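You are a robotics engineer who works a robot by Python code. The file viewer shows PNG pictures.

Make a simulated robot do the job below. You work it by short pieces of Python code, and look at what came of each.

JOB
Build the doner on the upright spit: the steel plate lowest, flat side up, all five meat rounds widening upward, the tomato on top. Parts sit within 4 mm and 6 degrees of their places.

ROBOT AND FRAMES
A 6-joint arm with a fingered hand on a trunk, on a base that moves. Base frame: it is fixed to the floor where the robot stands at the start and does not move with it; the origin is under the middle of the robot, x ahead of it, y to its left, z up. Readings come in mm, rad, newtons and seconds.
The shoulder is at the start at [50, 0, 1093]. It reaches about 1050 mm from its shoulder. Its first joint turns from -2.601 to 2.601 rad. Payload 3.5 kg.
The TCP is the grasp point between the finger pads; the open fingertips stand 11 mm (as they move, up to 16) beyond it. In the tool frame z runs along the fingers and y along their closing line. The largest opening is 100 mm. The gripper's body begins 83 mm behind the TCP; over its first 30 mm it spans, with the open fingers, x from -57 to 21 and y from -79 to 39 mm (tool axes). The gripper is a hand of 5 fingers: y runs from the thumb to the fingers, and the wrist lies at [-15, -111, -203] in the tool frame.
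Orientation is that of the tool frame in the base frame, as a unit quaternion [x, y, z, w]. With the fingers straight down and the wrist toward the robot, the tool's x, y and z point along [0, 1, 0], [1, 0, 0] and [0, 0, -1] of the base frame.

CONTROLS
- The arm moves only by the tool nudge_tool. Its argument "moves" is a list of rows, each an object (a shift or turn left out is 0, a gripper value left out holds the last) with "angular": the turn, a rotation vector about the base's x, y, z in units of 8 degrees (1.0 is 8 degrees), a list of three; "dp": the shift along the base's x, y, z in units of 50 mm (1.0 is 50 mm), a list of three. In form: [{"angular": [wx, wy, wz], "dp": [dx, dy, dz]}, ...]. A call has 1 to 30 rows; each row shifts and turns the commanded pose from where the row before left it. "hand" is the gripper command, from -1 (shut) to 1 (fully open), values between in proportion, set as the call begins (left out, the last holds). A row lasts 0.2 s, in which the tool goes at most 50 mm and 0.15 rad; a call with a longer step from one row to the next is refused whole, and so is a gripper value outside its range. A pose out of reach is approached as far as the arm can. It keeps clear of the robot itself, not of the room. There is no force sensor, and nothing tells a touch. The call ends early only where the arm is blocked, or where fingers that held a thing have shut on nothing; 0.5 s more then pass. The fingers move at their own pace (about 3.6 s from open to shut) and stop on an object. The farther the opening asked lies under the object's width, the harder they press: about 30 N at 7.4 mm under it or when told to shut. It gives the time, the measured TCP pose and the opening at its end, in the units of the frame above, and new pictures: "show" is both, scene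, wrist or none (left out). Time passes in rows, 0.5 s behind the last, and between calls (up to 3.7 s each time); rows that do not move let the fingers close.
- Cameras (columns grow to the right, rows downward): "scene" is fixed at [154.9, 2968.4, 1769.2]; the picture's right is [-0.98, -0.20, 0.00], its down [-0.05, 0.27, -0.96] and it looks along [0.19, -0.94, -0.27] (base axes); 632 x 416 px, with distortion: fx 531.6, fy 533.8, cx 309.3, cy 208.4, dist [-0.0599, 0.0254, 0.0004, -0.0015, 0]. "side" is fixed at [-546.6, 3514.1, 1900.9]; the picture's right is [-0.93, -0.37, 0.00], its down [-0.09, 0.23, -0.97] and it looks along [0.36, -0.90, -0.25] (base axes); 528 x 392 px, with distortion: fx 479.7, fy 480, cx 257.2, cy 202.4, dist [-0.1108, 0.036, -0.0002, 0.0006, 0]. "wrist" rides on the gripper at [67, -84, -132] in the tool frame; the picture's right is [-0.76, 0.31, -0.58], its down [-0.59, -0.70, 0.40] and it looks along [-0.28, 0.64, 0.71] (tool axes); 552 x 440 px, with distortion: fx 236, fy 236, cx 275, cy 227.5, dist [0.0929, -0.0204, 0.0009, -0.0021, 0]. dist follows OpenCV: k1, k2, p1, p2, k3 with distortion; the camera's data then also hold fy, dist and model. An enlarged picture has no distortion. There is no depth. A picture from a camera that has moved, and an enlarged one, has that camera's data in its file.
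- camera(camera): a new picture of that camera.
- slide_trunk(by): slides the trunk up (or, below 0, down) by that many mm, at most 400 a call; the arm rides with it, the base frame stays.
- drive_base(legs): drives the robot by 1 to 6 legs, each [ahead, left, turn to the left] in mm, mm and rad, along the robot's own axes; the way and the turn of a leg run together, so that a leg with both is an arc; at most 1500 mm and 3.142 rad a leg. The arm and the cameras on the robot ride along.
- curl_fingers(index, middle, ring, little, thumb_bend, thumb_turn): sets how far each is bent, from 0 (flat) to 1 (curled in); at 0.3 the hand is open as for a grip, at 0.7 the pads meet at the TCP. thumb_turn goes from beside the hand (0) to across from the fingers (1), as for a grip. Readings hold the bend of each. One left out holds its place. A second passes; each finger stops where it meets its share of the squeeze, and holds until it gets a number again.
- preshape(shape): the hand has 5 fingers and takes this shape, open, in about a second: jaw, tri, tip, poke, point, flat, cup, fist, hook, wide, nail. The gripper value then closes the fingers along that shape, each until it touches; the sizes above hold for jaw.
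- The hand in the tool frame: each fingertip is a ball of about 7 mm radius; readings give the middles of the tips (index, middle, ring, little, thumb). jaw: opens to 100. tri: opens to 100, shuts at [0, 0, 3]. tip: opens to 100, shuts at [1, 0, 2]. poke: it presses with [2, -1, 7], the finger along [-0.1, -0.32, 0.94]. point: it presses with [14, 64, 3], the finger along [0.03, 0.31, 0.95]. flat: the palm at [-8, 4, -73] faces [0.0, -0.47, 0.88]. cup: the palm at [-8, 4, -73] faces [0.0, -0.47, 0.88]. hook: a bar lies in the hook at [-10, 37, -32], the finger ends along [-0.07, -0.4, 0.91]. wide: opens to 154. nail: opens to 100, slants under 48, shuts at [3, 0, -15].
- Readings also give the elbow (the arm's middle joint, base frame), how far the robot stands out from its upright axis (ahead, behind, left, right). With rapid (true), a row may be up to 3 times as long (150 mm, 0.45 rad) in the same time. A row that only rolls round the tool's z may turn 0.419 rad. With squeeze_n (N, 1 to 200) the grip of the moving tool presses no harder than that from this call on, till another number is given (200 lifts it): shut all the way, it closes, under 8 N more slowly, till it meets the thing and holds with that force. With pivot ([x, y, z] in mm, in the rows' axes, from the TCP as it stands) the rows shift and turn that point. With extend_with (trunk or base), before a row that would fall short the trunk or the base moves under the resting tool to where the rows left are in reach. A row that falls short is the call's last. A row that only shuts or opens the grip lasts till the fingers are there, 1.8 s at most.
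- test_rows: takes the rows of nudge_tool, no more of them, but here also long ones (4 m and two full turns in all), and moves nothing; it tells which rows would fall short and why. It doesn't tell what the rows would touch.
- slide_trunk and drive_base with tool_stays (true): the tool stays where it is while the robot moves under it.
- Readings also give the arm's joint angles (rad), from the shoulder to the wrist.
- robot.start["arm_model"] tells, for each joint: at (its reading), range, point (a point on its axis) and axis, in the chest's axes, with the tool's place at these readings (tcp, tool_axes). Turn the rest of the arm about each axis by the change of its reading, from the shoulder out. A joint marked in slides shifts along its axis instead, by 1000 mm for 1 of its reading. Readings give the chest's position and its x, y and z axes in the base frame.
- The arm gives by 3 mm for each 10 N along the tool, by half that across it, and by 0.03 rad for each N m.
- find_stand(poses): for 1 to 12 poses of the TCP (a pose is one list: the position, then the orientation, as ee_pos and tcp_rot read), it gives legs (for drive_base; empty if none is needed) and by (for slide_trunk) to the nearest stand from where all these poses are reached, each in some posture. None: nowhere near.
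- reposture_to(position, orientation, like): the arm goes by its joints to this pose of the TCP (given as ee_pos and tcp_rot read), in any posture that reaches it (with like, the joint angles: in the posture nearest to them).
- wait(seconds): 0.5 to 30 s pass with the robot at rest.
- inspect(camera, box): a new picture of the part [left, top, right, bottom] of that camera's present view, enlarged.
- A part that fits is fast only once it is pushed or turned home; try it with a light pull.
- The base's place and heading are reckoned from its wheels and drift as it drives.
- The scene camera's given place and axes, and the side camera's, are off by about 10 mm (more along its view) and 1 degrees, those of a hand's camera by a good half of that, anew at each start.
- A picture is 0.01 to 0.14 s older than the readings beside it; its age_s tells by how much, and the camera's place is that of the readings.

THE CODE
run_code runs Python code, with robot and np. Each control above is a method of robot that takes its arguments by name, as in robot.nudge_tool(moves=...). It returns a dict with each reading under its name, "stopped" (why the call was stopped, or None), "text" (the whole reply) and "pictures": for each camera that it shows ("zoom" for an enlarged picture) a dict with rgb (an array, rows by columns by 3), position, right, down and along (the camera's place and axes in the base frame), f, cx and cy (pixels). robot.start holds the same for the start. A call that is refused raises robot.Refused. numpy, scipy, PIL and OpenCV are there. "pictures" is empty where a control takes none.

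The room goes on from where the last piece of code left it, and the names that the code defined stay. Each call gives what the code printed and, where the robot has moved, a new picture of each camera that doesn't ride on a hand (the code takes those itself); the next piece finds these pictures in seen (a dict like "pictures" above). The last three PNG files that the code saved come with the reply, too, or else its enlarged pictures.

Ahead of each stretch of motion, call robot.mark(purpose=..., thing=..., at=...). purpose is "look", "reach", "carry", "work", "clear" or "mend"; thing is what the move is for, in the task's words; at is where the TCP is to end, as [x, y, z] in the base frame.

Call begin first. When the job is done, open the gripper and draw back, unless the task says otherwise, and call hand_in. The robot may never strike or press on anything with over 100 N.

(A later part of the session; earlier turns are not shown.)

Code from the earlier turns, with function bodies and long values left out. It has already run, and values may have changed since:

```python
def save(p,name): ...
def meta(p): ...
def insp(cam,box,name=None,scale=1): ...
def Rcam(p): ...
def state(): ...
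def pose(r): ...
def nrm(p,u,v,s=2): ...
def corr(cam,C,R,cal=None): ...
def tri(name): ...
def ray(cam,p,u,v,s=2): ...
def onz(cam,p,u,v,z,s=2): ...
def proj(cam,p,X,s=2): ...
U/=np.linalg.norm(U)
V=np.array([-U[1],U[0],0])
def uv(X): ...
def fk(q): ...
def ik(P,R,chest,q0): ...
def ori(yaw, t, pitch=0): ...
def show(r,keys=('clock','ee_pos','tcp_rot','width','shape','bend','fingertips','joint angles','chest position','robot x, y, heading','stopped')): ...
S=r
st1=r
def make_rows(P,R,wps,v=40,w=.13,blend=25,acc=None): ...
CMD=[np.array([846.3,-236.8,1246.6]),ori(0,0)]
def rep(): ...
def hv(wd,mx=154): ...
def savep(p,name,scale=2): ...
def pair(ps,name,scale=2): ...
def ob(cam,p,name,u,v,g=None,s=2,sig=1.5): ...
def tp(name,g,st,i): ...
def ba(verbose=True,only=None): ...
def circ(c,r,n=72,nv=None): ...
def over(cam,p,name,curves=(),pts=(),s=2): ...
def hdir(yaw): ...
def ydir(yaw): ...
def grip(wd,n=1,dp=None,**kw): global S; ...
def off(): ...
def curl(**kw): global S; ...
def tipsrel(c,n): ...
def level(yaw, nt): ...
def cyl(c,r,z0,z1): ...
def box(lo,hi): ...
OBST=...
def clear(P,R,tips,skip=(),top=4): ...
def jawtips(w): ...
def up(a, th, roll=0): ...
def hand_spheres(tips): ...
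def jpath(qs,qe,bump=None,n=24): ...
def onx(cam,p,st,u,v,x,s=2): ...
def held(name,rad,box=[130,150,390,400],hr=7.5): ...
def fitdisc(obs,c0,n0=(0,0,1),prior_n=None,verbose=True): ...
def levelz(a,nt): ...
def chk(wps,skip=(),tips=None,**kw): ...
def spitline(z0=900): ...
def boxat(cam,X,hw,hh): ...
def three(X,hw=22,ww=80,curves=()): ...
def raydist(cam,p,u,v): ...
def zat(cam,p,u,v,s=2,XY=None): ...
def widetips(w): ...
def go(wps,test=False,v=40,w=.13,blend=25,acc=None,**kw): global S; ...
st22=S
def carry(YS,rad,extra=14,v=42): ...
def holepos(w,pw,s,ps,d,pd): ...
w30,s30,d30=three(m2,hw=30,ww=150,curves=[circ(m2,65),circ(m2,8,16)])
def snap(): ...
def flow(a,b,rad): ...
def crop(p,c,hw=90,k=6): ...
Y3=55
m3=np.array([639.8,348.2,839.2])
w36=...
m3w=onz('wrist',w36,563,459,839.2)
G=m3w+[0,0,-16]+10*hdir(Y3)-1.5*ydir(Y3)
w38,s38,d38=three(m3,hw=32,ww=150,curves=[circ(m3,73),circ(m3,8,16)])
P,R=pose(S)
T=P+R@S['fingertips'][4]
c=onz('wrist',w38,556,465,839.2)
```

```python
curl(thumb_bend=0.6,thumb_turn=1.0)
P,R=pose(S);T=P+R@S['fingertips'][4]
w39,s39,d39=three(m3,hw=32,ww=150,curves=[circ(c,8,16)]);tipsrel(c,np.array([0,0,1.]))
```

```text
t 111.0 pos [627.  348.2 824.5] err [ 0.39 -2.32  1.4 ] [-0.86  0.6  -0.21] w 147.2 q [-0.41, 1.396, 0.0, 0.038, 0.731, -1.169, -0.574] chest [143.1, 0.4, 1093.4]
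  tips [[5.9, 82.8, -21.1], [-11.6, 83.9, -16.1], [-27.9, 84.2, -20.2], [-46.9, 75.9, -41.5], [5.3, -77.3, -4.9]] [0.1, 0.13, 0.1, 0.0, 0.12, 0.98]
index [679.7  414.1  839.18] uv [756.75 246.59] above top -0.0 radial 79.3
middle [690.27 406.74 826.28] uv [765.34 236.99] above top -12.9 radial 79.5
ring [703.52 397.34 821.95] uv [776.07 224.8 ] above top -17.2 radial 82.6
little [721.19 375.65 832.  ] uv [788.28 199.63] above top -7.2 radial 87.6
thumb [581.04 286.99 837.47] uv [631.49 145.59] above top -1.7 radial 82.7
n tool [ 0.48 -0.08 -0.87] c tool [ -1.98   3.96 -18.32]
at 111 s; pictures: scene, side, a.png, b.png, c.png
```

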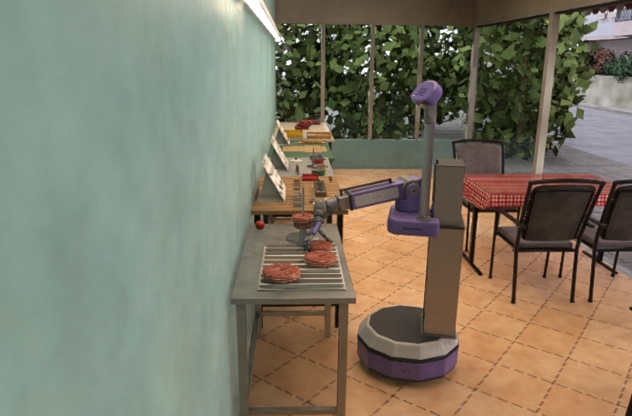

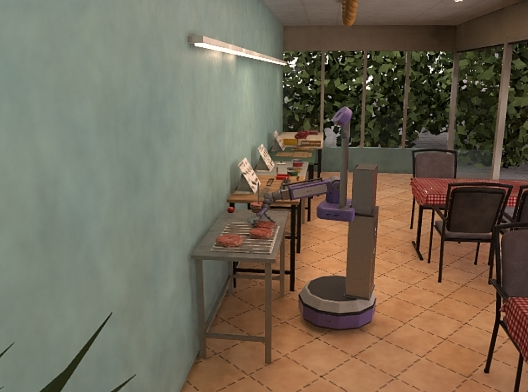

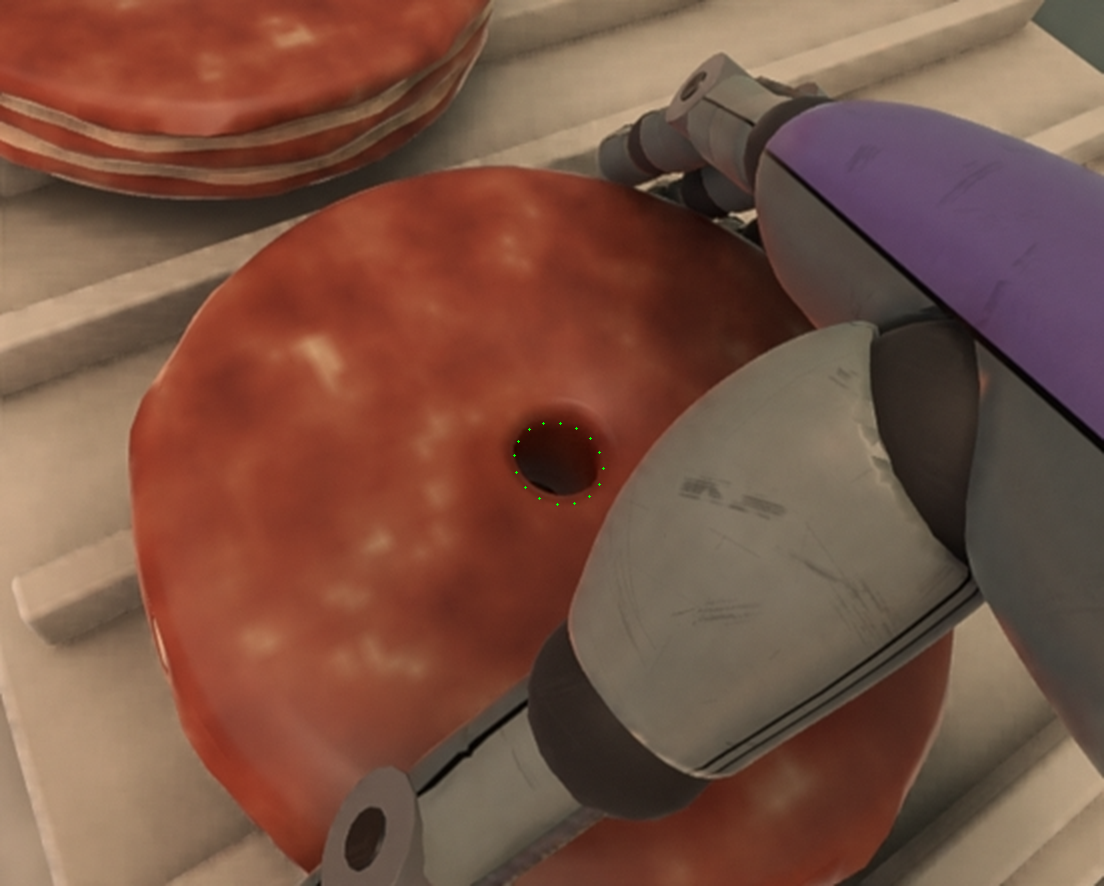

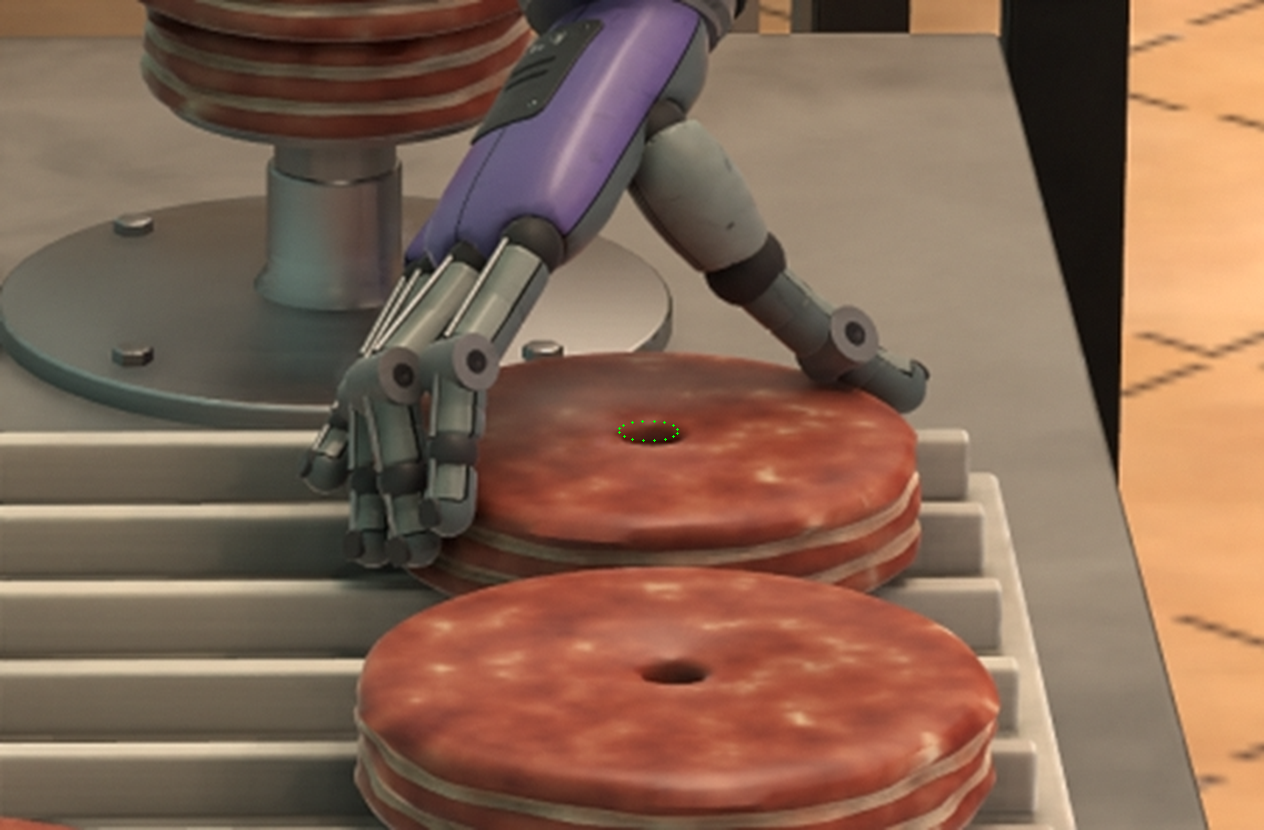

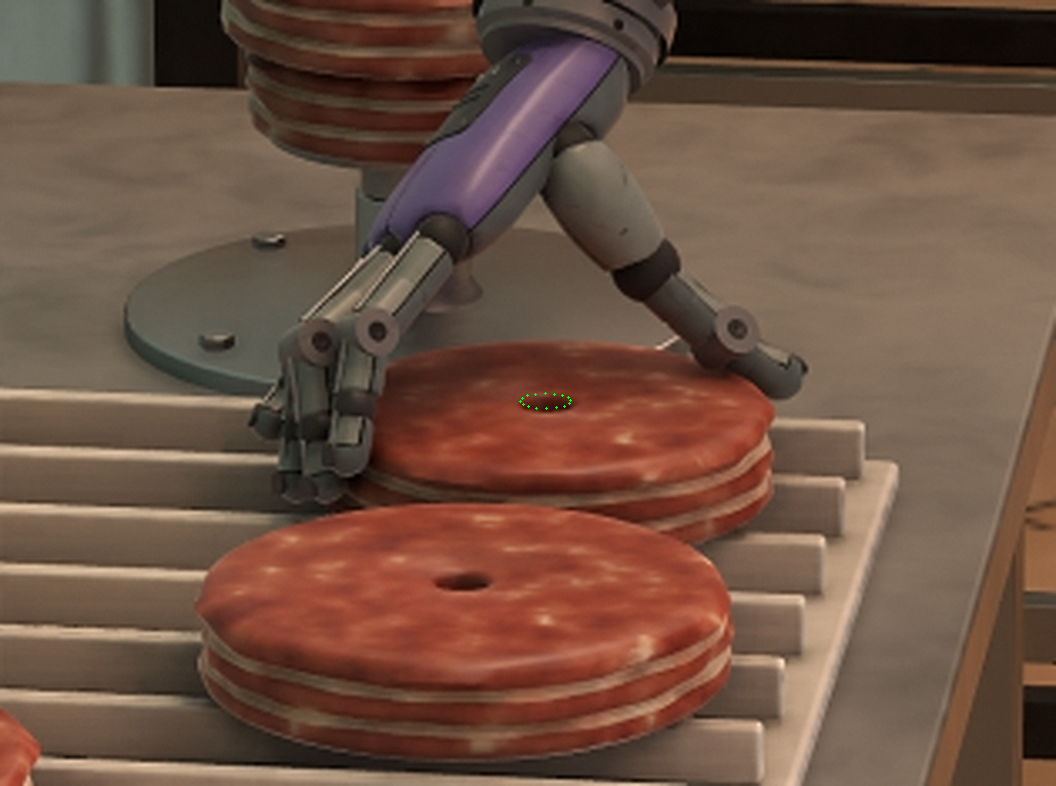

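```python
m3=np.array([638.6,347.5,839.2]);OBST['m3']=cyl(m3,73,808,840)
def W3(u,v,z): return u*U+v*V+[0,0,z]
FP=np.array([-2.5,83,-18]);RD=ori(13.3,0,-32);OFF=np.array([1.8,-2.3,-.8])
u3,v3,_=uv(m3);print(u3,v3)
def atF(u,v,z,R=None): R=RD if R is None else R;return W3(u,v,z)-R@FP-OFF
robot.mark(purpose='reach',thing='third meat round',at=(atF(u3+86,v3,820)+OFF).tolist())
wps=[(CMD[0]+[2,3,28],None),(atF(u3+90,v3,856),RD),(atF(u3+88,v3,820),None)]
chk(wps,tips=st1['fingertips'],v=30,blend=10)
if go(wps,v=30,blend=10,hand=1.0):
    w40,s40,d40=three(m3,hw=36,ww=150,curves=[circ(m3,8,16)]);tipsrel(m3,np.array([0,0,1.]))
```

```text
701.4237093620334 191.23543067330874
11 rows; q end [-0.63  1.55  0.    0.1  -0.03 -1.47  0.4 ] margins [1.93 0.73 0.04 2.12 0.49 2.41] [(-5.2, 'm3', 'middle'), (6.0, 'rib3', 'ring'), (7.2, 'rib2', 'ring'), (24.1, 'rackbase', 'middle'), (38.8, 'rib4', 'middle')]
t 113.6 pos [643.9 351.5 847.4] err [-0.18 -2.59 -2.12] [ 0.03  0.23 -0.14] w 153.4 q [-0.627, 1.546, 0.0, 0.096, -0.03, -1.466, 0.398] chest [143.4, 1.9, 1092.8]
  tips [[5.9, 82.8, -21.1], [-11.6, 83.9, -16.1], [-28.5, 85.0, -20.9], [-46.9, 75.9, -41.5], [1.4, -84.7, -13.8]] [0.1, 0.13, 0.09, 0.0, 0.0, 1.0]
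index [721.71 375.79 821.12] uv [788.82 199.64] above top -18.1 radial 87.8
middle [724.01 358.36 816.27] uv [787.04 182.15] above top -22.9 radial 86.1
ring [731.25 342.7  819.72] uv [790.49 165.24] above top -19.5 radial 92.8
little [738.65 325.5  841.98] uv [793.72 146.8 ] above top 2.8 radial 102.4
thumb [580.99 338.14 904.23] uv [643.2  195.39] above top 65.0 radial 58.4
n tool [ 0.   -0.53 -0.85] c tool [-2.7  -0.77 10.17]
at 114 s; pictures: scene, side, a.png, b.png, c.png
```

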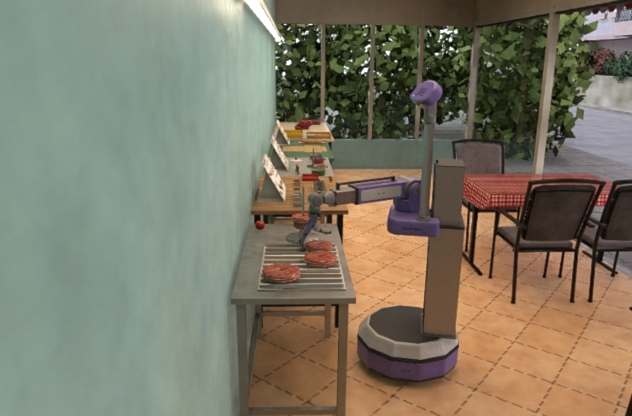

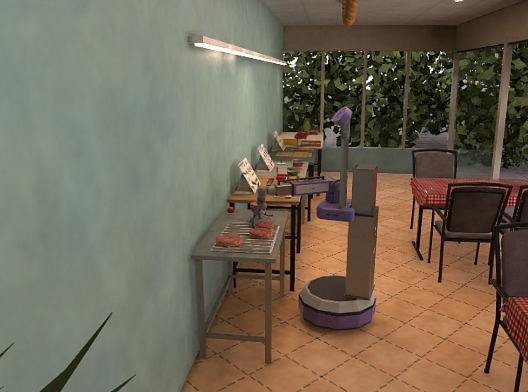

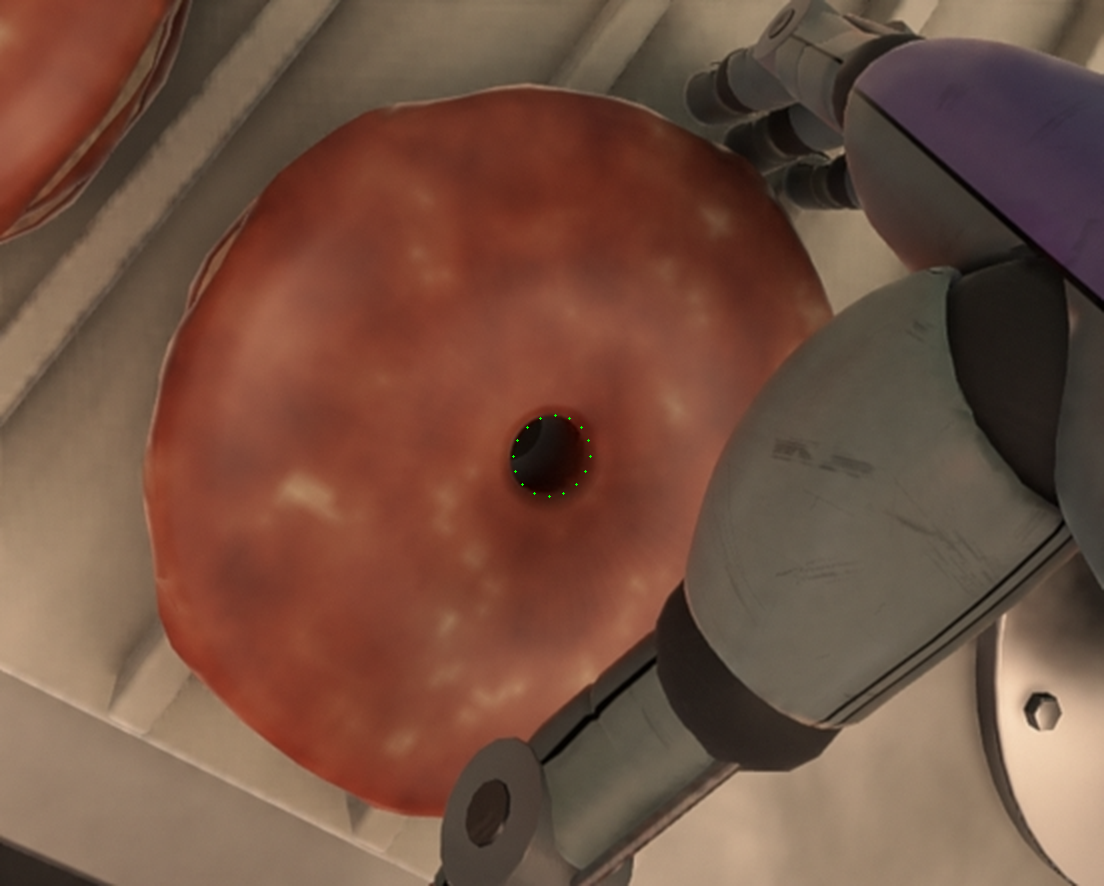

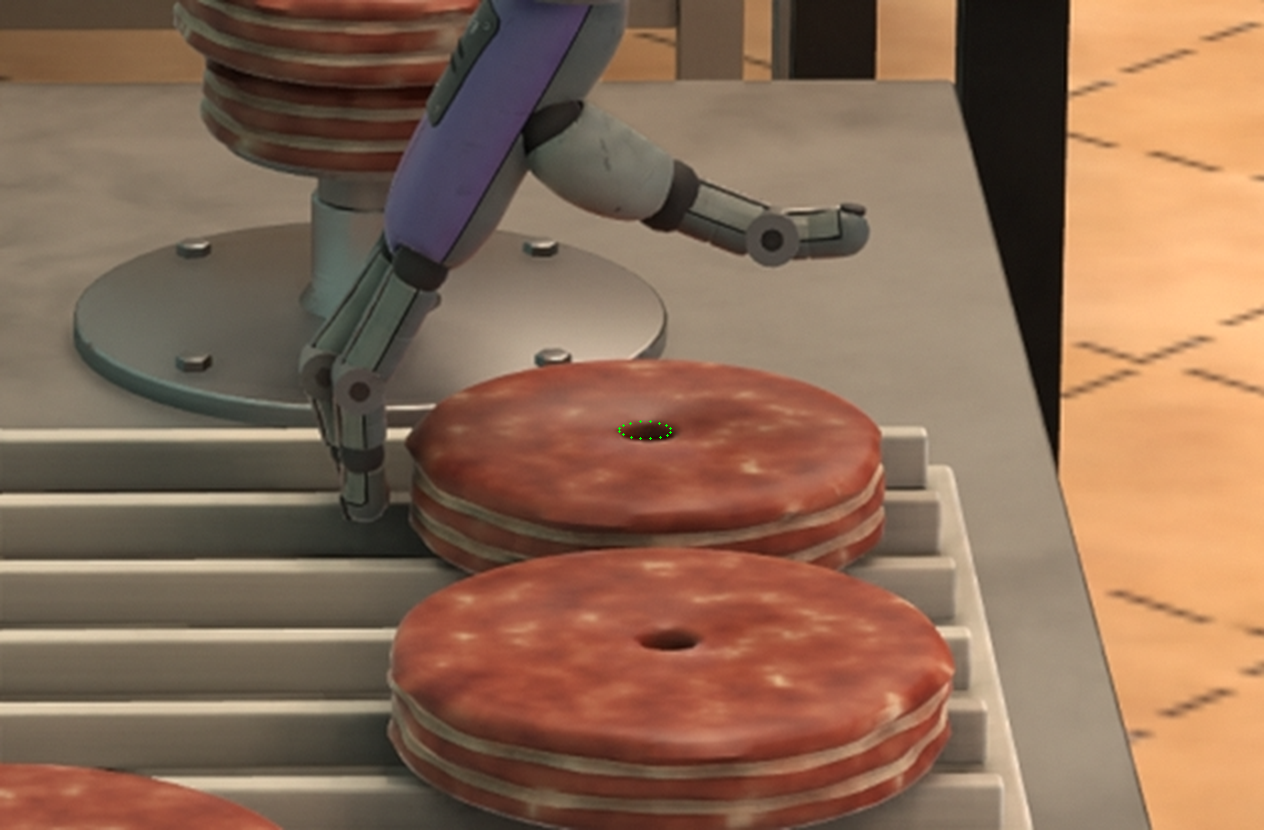

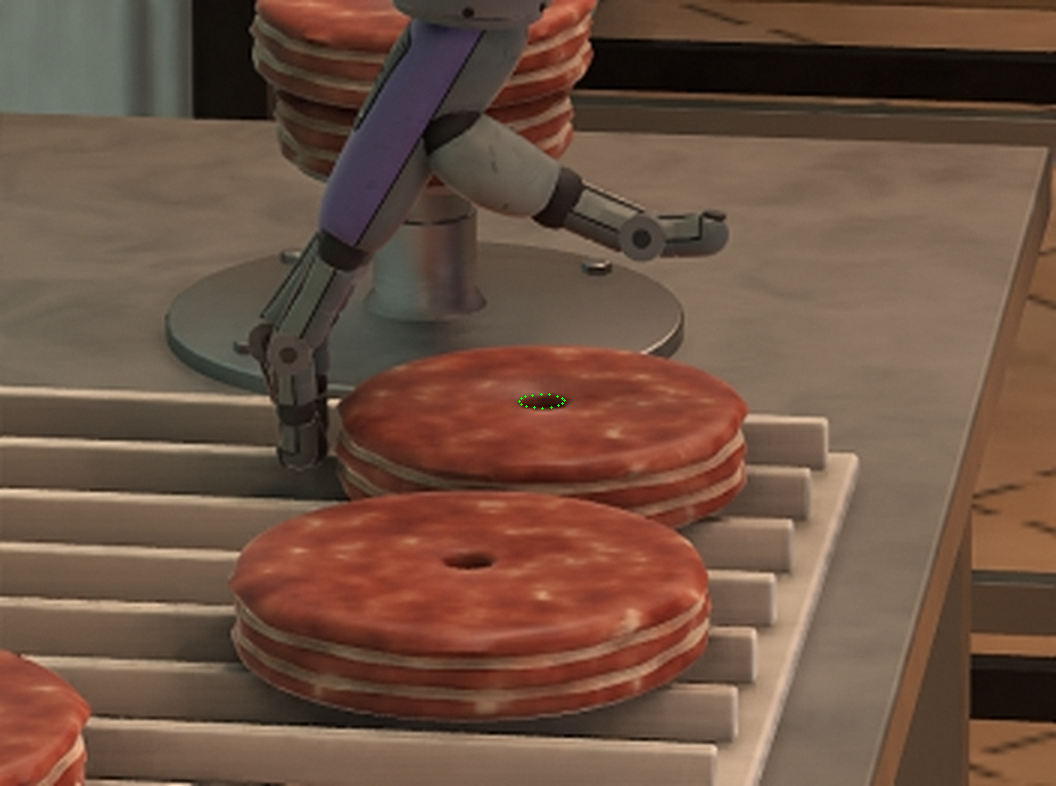

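```python
robot.mark(purpose='work',thing='third meat round',at=(pose(S)[0]-79*U).tolist())
go([(CMD[0]-79*U,None)],v=14,acc=3.5)
m3=W3(630,v3,839.2)
w41,s41,d41=three(m3,hw=36,ww=150,curves=[circ(m3,8,16)])
```

```text
t 115.9 pos [569.2 333.5 849.2] err [ 2.   -2.42 -0.32] [0.09 0.08 0.02] w 153.4 q [-0.686, 1.546, 0.0, 0.026, -0.035, -1.468, 0.457] chest [143.3, 1.8, 1092.8]
  tips [[5.9, 82.2, -19.3], [-11.6, 83.9, -16.1], [-28.5, 85.0, -20.9], [-46.9, 75.9, -41.5], [1.4, -84.7, -13.8]] [0.11, 0.13, 0.09, 0.0, 0.0, 1.0]
at 116 s; pictures: scene, side, a.png, b.png, c.png
```

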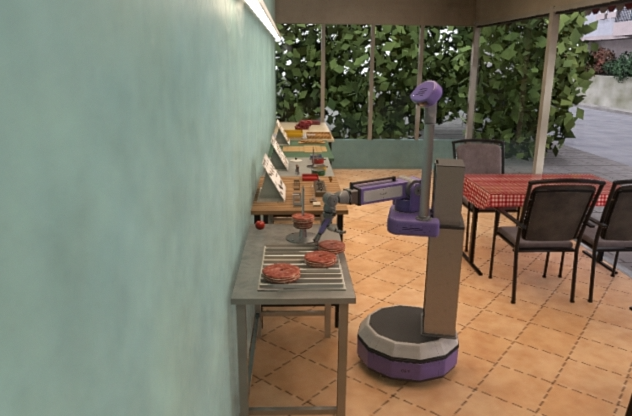

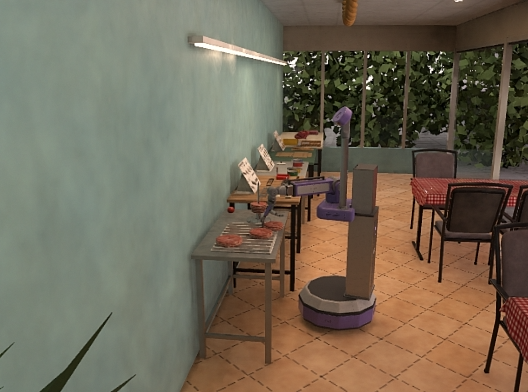

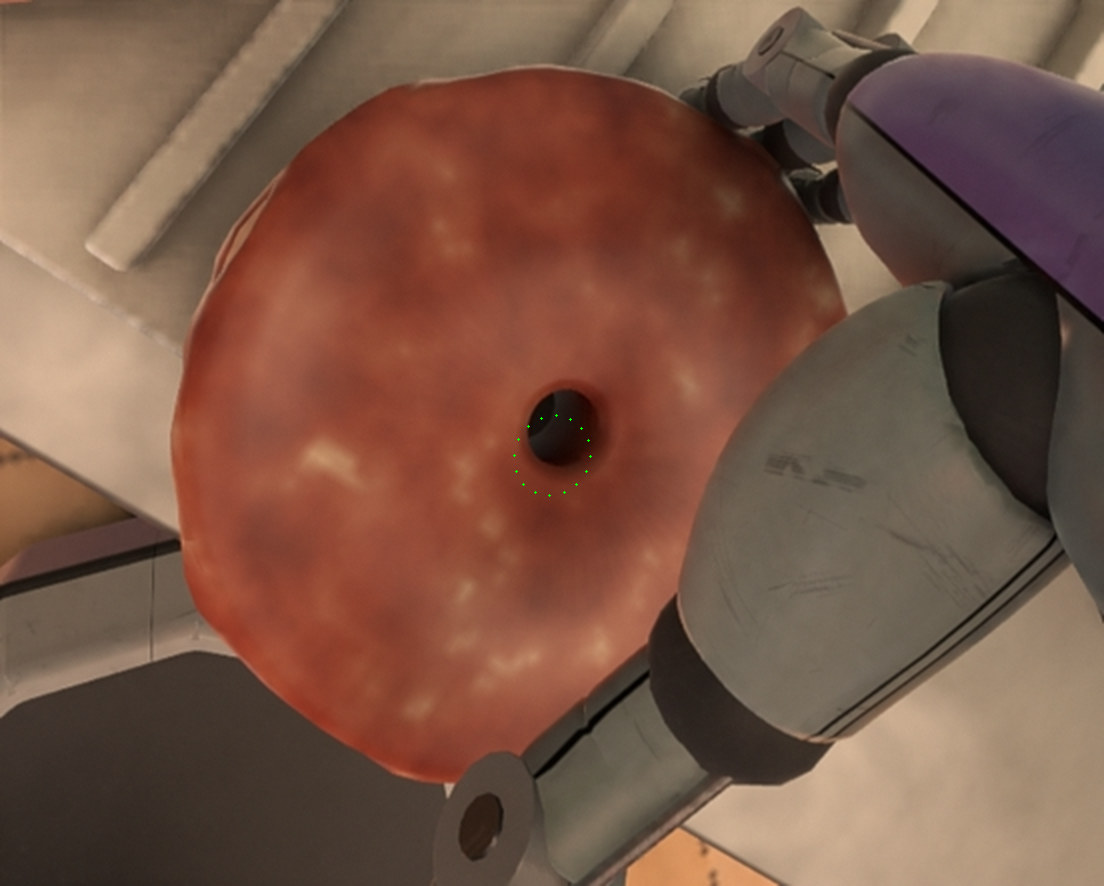

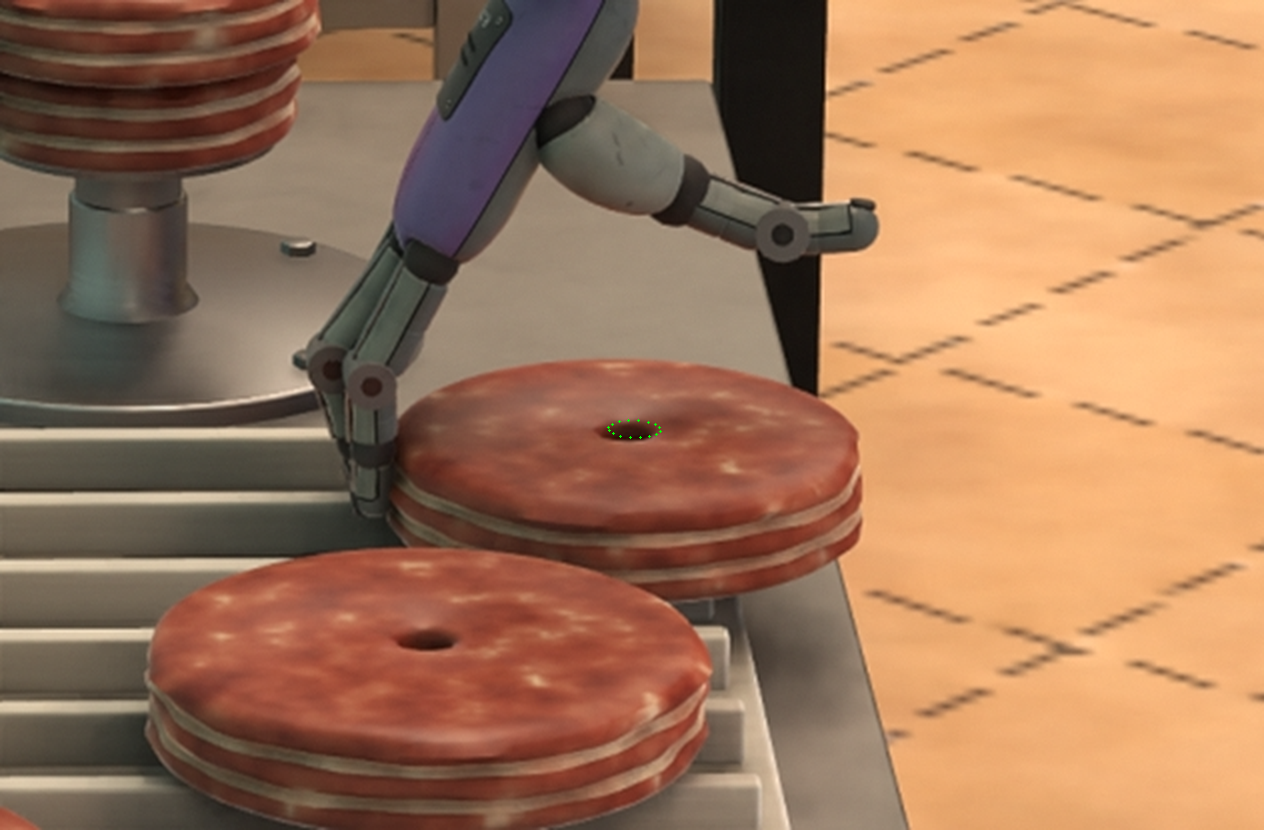

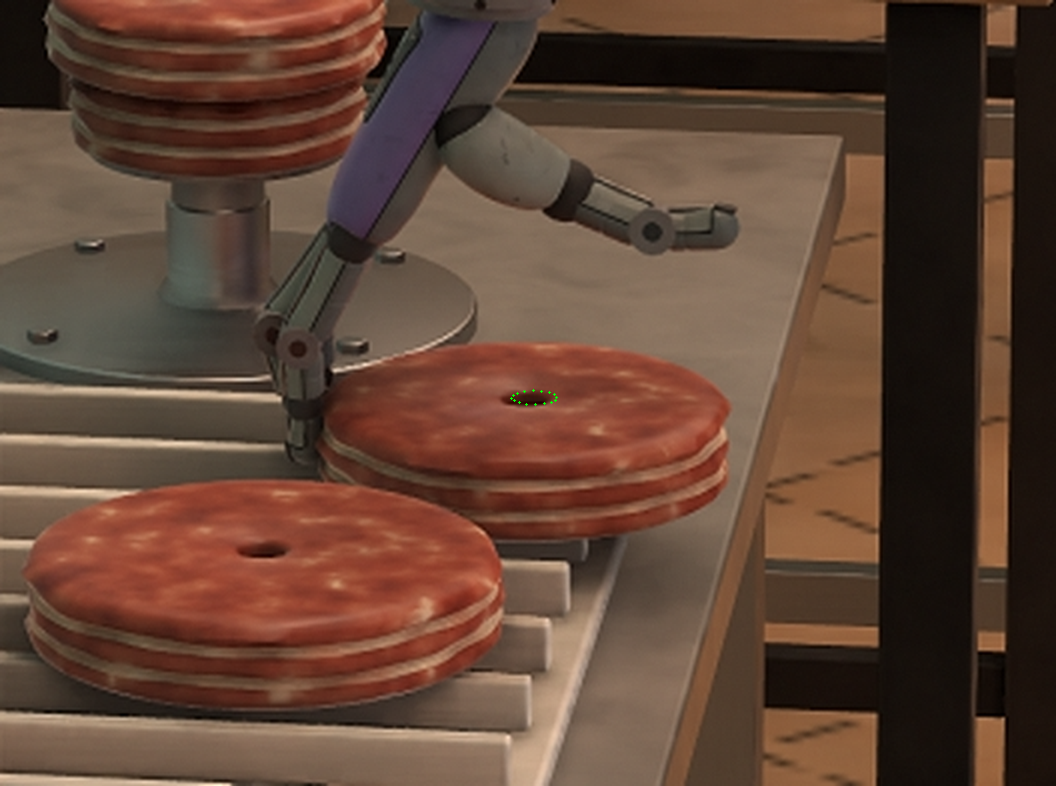

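```python
import inspect as _I
from PIL import Image
w=robot.camera(camera='wrist')['pictures']['wrist']
Image.fromarray(w['rgb']).resize((1104,880),Image.LANCZOS).save('a.png')
s=robot.camera(camera='scene')['pictures']['scene']
Image.fromarray(s['rgb']).resize((1264,832),Image.LANCZOS).save('b.png')
X=W3(750,350,840)
print(proj('scene',s,X,1))
p=proj('scene',s,X,1)
p=np.ravel(p)
z=robot.inspect(camera='scene',box=[int(p[0]-100),int(p[1]-80),int(p[0]+100),int(p[1]+50)])['pictures']['zoom']
print(z['rgb'].shape)
Image.fromarray(z['rgb']).resize((z['rgb'].shape[1]*2,z['rgb'].shape[0]*2),Image.LANCZOS).save('c.png')
```

```text
[[310.57 254.12]]
(415, 632, 3)
at 116 s; pictures: a.png, b.png, c.png
```

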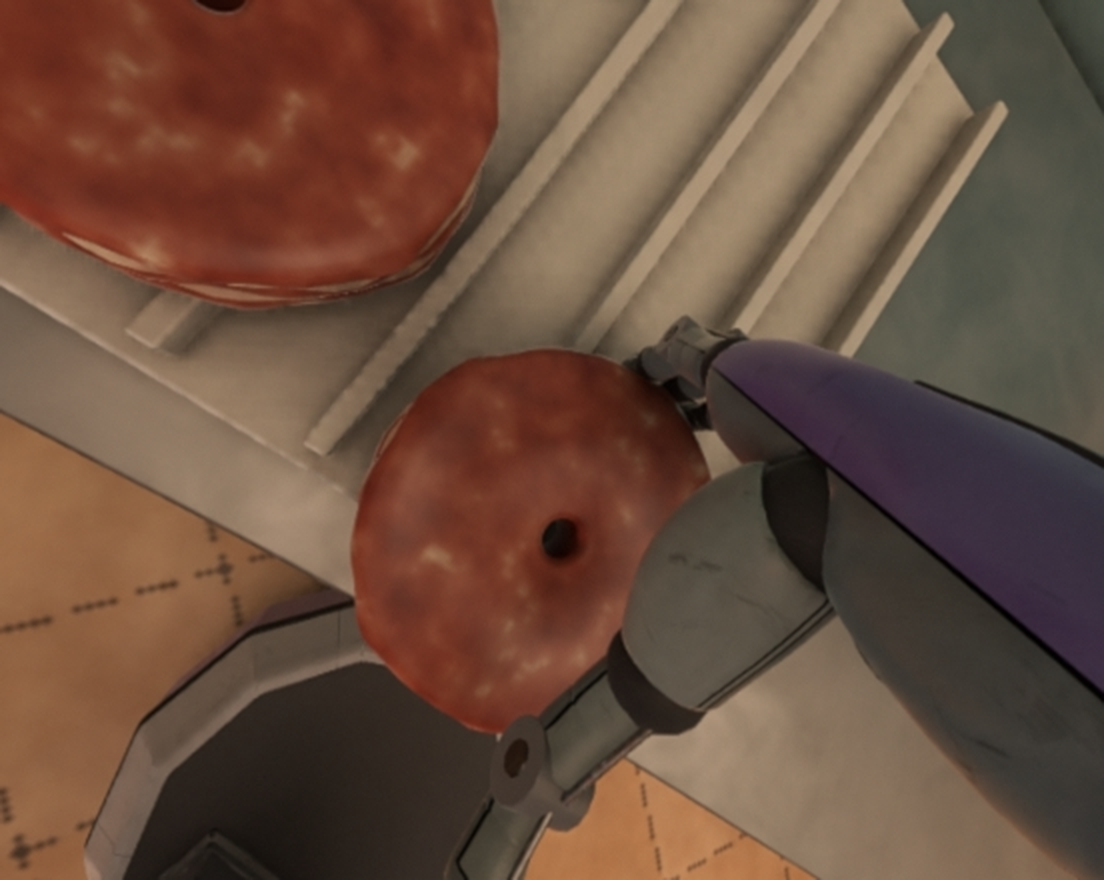

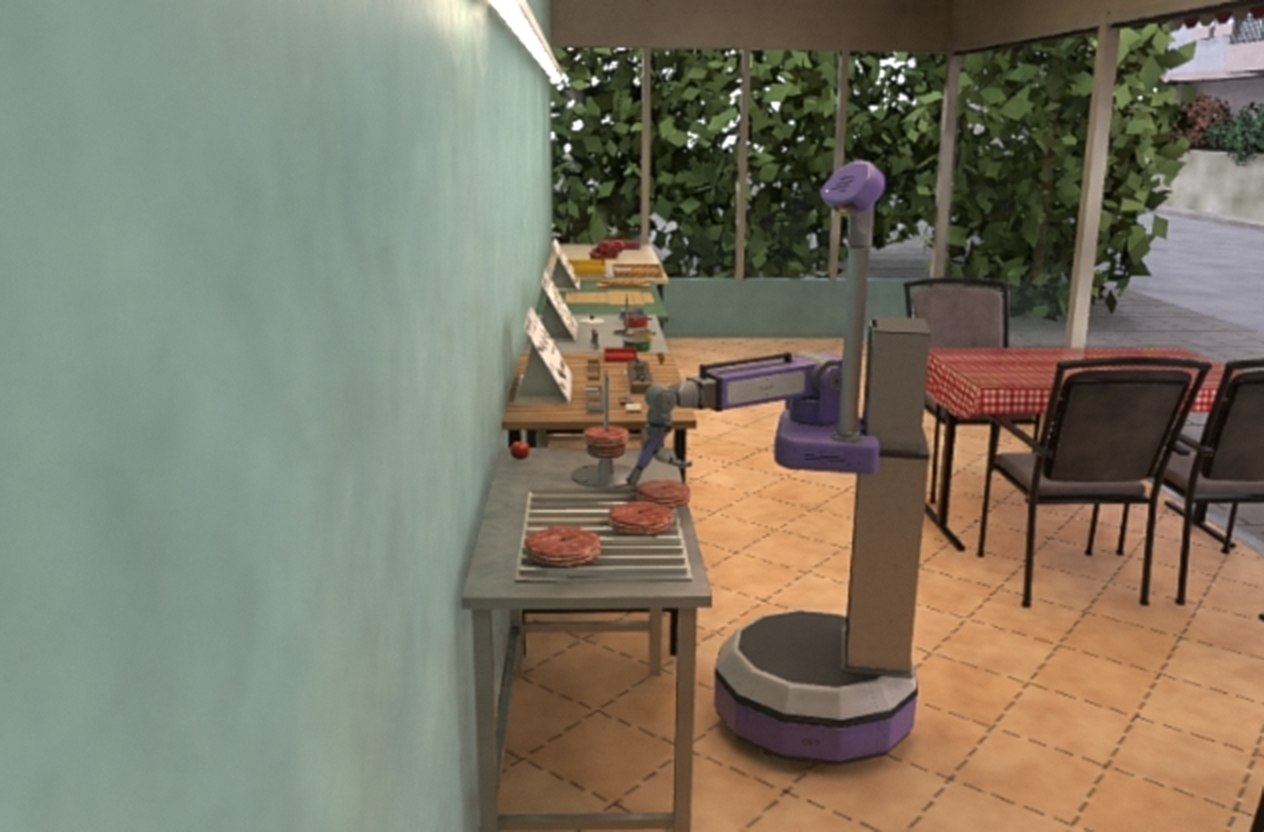

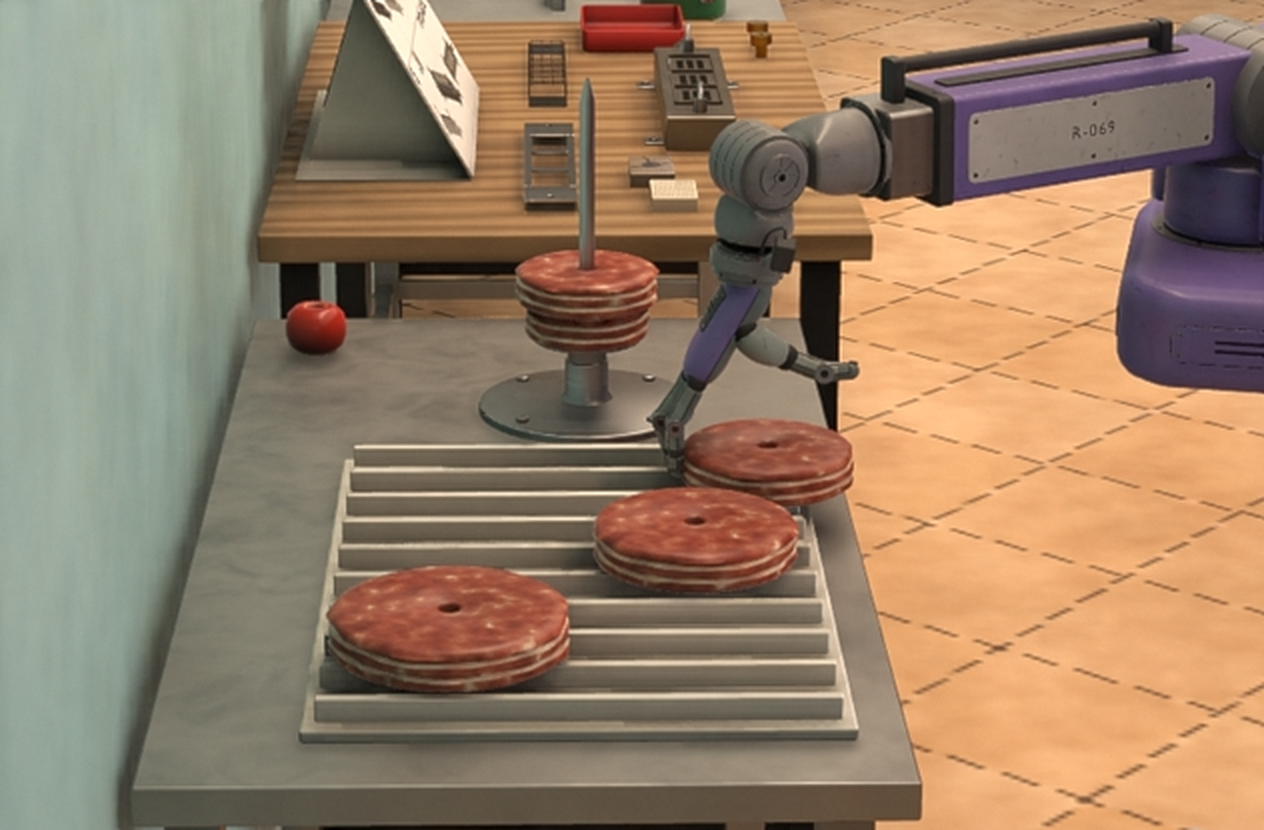

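```python
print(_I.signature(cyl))
c3=W3(632,191,0)
print(onz('wrist',w,558,538,839.2), uv(onz('wrist',w,558,538,839.2)))
print(OBST['m3'].__closure__[0].cell_contents, [c.cell_contents for c in OBST['m3'].__closure__], OBST['m3'].__code__.co_freevars)
print(atF(709,191,819), CMD[0])
wps=[(atF(722,191,824),None),(atF(735,200,858),None),(atF(799,369,858),None),(atF(799,369,820),None)]
print(wps[0])
```

```text
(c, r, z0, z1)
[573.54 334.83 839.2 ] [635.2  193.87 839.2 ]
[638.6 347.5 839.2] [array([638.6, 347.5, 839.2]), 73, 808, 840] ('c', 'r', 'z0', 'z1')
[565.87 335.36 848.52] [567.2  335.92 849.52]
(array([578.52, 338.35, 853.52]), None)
at 116 s; pictures: none, as the robot has not moved
```

```python
OBST['m3']=cyl(W3(633,192,839),73,808,840)
print(uv(onz('wrist',w,219,-4,839.2)))
wps=[(atF(726,191,826),RD),(atF(745,215,860),RD),(atF(800,369,860),RD),(atF(800,369,820),RD)]
print(chk(wps,skip=('m3',),tips=np.array(S['fingertips']),v=40))
print(go(wps,test=True,v=40,blend=18))
```

```text
[703.42 368.39 839.2 ]
Traceback (most recent call last):
  File "code73", line 4, in <module>
    print(chk(wps,skip=('m3',),tips=np.array(S['fingertips']),v=40))
          ~~~^^^^^^^^^^^^^^^^^^^^^^^^^^^^^^^^^^^^^^^^^^^^^^^^^^^^^^
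  File "code35", line 10, in chk
    for d,k,p in clear(b[:3]+off(),R,tips or S['fingertips'],skip):
                                     ^^^^^^^^^^^^^^^^^^^^^^^
ValueError: The truth value of an array with more than one element is ambiguous. Use a.any() or a.all()
at 116 s; pictures: none, as the robot has not moved
```

```python
print(chk(wps,skip=('m3',),v=40,blend=18))
print(chk(wps[:1],v=40,blend=18))
print(go(wps,test=True,v=40,blend=18))
```

```text
9 rows; q end [-0.87  1.55  0.    0.2  -0.05 -1.48  0.64] margins [1.7  0.79 0.03 2.81 0.46 2.36] [(6.9, 'rib5', 'ring'), (7.0, 'rib2', 'ring'), (8.9, 'm4', 'index'), (12.5, 'rib3', 'index'), (14.1, 'rib6', 'index')]
None
2 rows; q end [-0.68  1.56  0.    0.04 -0.04 -1.48  0.45] margins [1.87 0.85 0.03 2.82 0.53 2.54] [(-2.0, 'm3', 'index'), (7.0, 'rib2', 'ring'), (12.5, 'rib3', 'index'), (23.0, 'rackbase', 'middle')]
None
9 NOT MOVED every row is in reach
fingertips at the last pose, as now bent (base frame): [[693.0, 552.0, 820.0], [695.0, 535.0, 817.0], [702.0, 519.0, 819.0], [710.0, 502.0, 843.0], [552.0, 514.0, 905.0]]
False
at 116 s; pictures: scene, side
```

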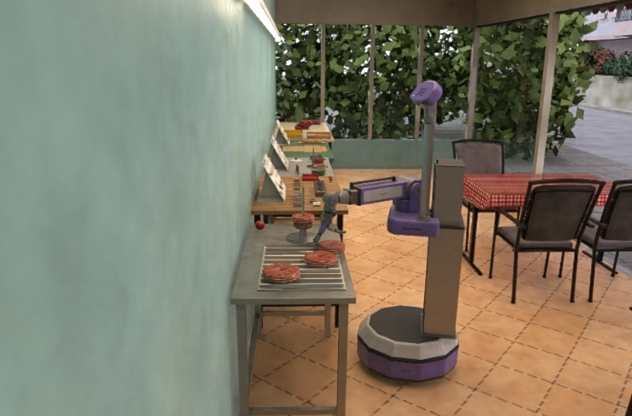

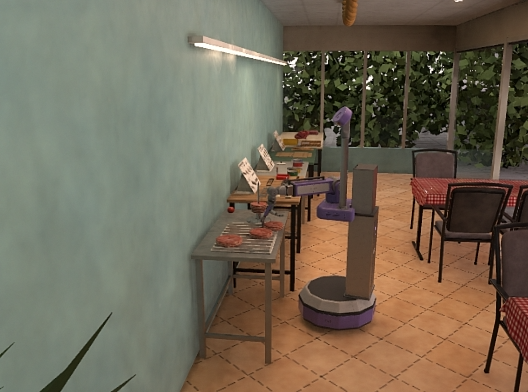

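```python
robot.mark(purpose='reach',thing='fourth meat round',at=[float(x) for x in wps[-1][0]])
ok=go(wps,v=40,blend=18)
rep()
if ok:
    E=atF(717,369,820)
    robot.mark(purpose='work',thing='fourth meat round (draw it to the edge of the rack)',at=[float(x) for x in E])
    ok=go([(E,RD)],v=14,acc=3.5)
    rep()
w,s,d=three(W3(632,369,839.2),hw=50,ww=170)
```

```text
t 118.1 pos [615.7 527.6 846.4] err [ 2.23 -1.92 -3.12] [-0.3   0.35 -0.06] w 153.3 q [-0.864, 1.55, 0.0, 0.197, -0.049, -1.484, 0.635] chest [143.3, 2.3, 1092.8]
  tips [[6.8, 82.1, -20.6], [-11.6, 83.9, -16.1], [-28.5, 85.0, -20.9], [-46.9, 75.9, -41.5], [1.4, -84.7, -13.8]] [0.11, 0.13, 0.09, 0.0, 0.0, 1.0]
t 118.1 pos [615.7 527.6 846.4] err [ 2.23 -1.92 -3.12] [-0.3   0.35 -0.06] w 153.3 q [-0.864, 1.55, 0.0, 0.197, -0.049, -1.484, 0.635] chest [143.3, 2.3, 1092.8]
  tips [[6.8, 82.1, -20.6], [-11.6, 83.9, -16.1], [-28.5, 85.0, -20.9], [-46.9, 75.9, -41.5], [1.4, -84.7, -13.8]] [0.11, 0.13, 0.09, 0.0, 0.0, 1.0]
t 120.3 pos [533.7 507.7 849.7] err [ 1.   -2.72  0.18] [-0.22  0.04  0.11] w 153.4 q [-0.946, 1.55, 0.0, 0.131, -0.058, -1.485, 0.717] chest [143.2, 2.3, 1092.8]
  tips [[5.8, 81.6, -19.9], [-11.6, 83.9, -16.1], [-28.5, 85.0, -20.9], [-46.9, 75.9, -41.5], [1.4, -84.7, -13.8]] [0.11, 0.13, 0.09, 0.0, 0.0, 1.0]
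t 120.3 pos [533.7 507.7 849.7] err [ 1.   -2.72  0.18] [-0.22  0.04  0.11] w 153.4 q [-0.946, 1.55, 0.0, 0.131, -0.058, -1.485, 0.717] chest [143.2, 2.3, 1092.8]
  tips [[5.8, 81.6, -19.9], [-11.6, 83.9, -16.1], [-28.5, 85.0, -20.9], [-46.9, 75.9, -41.5], [1.4, -84.7, -13.8]] [0.11, 0.13, 0.09, 0.0, 0.0, 1.0]
at 120 s; pictures: scene, side, a.png, b.png, c.png
```

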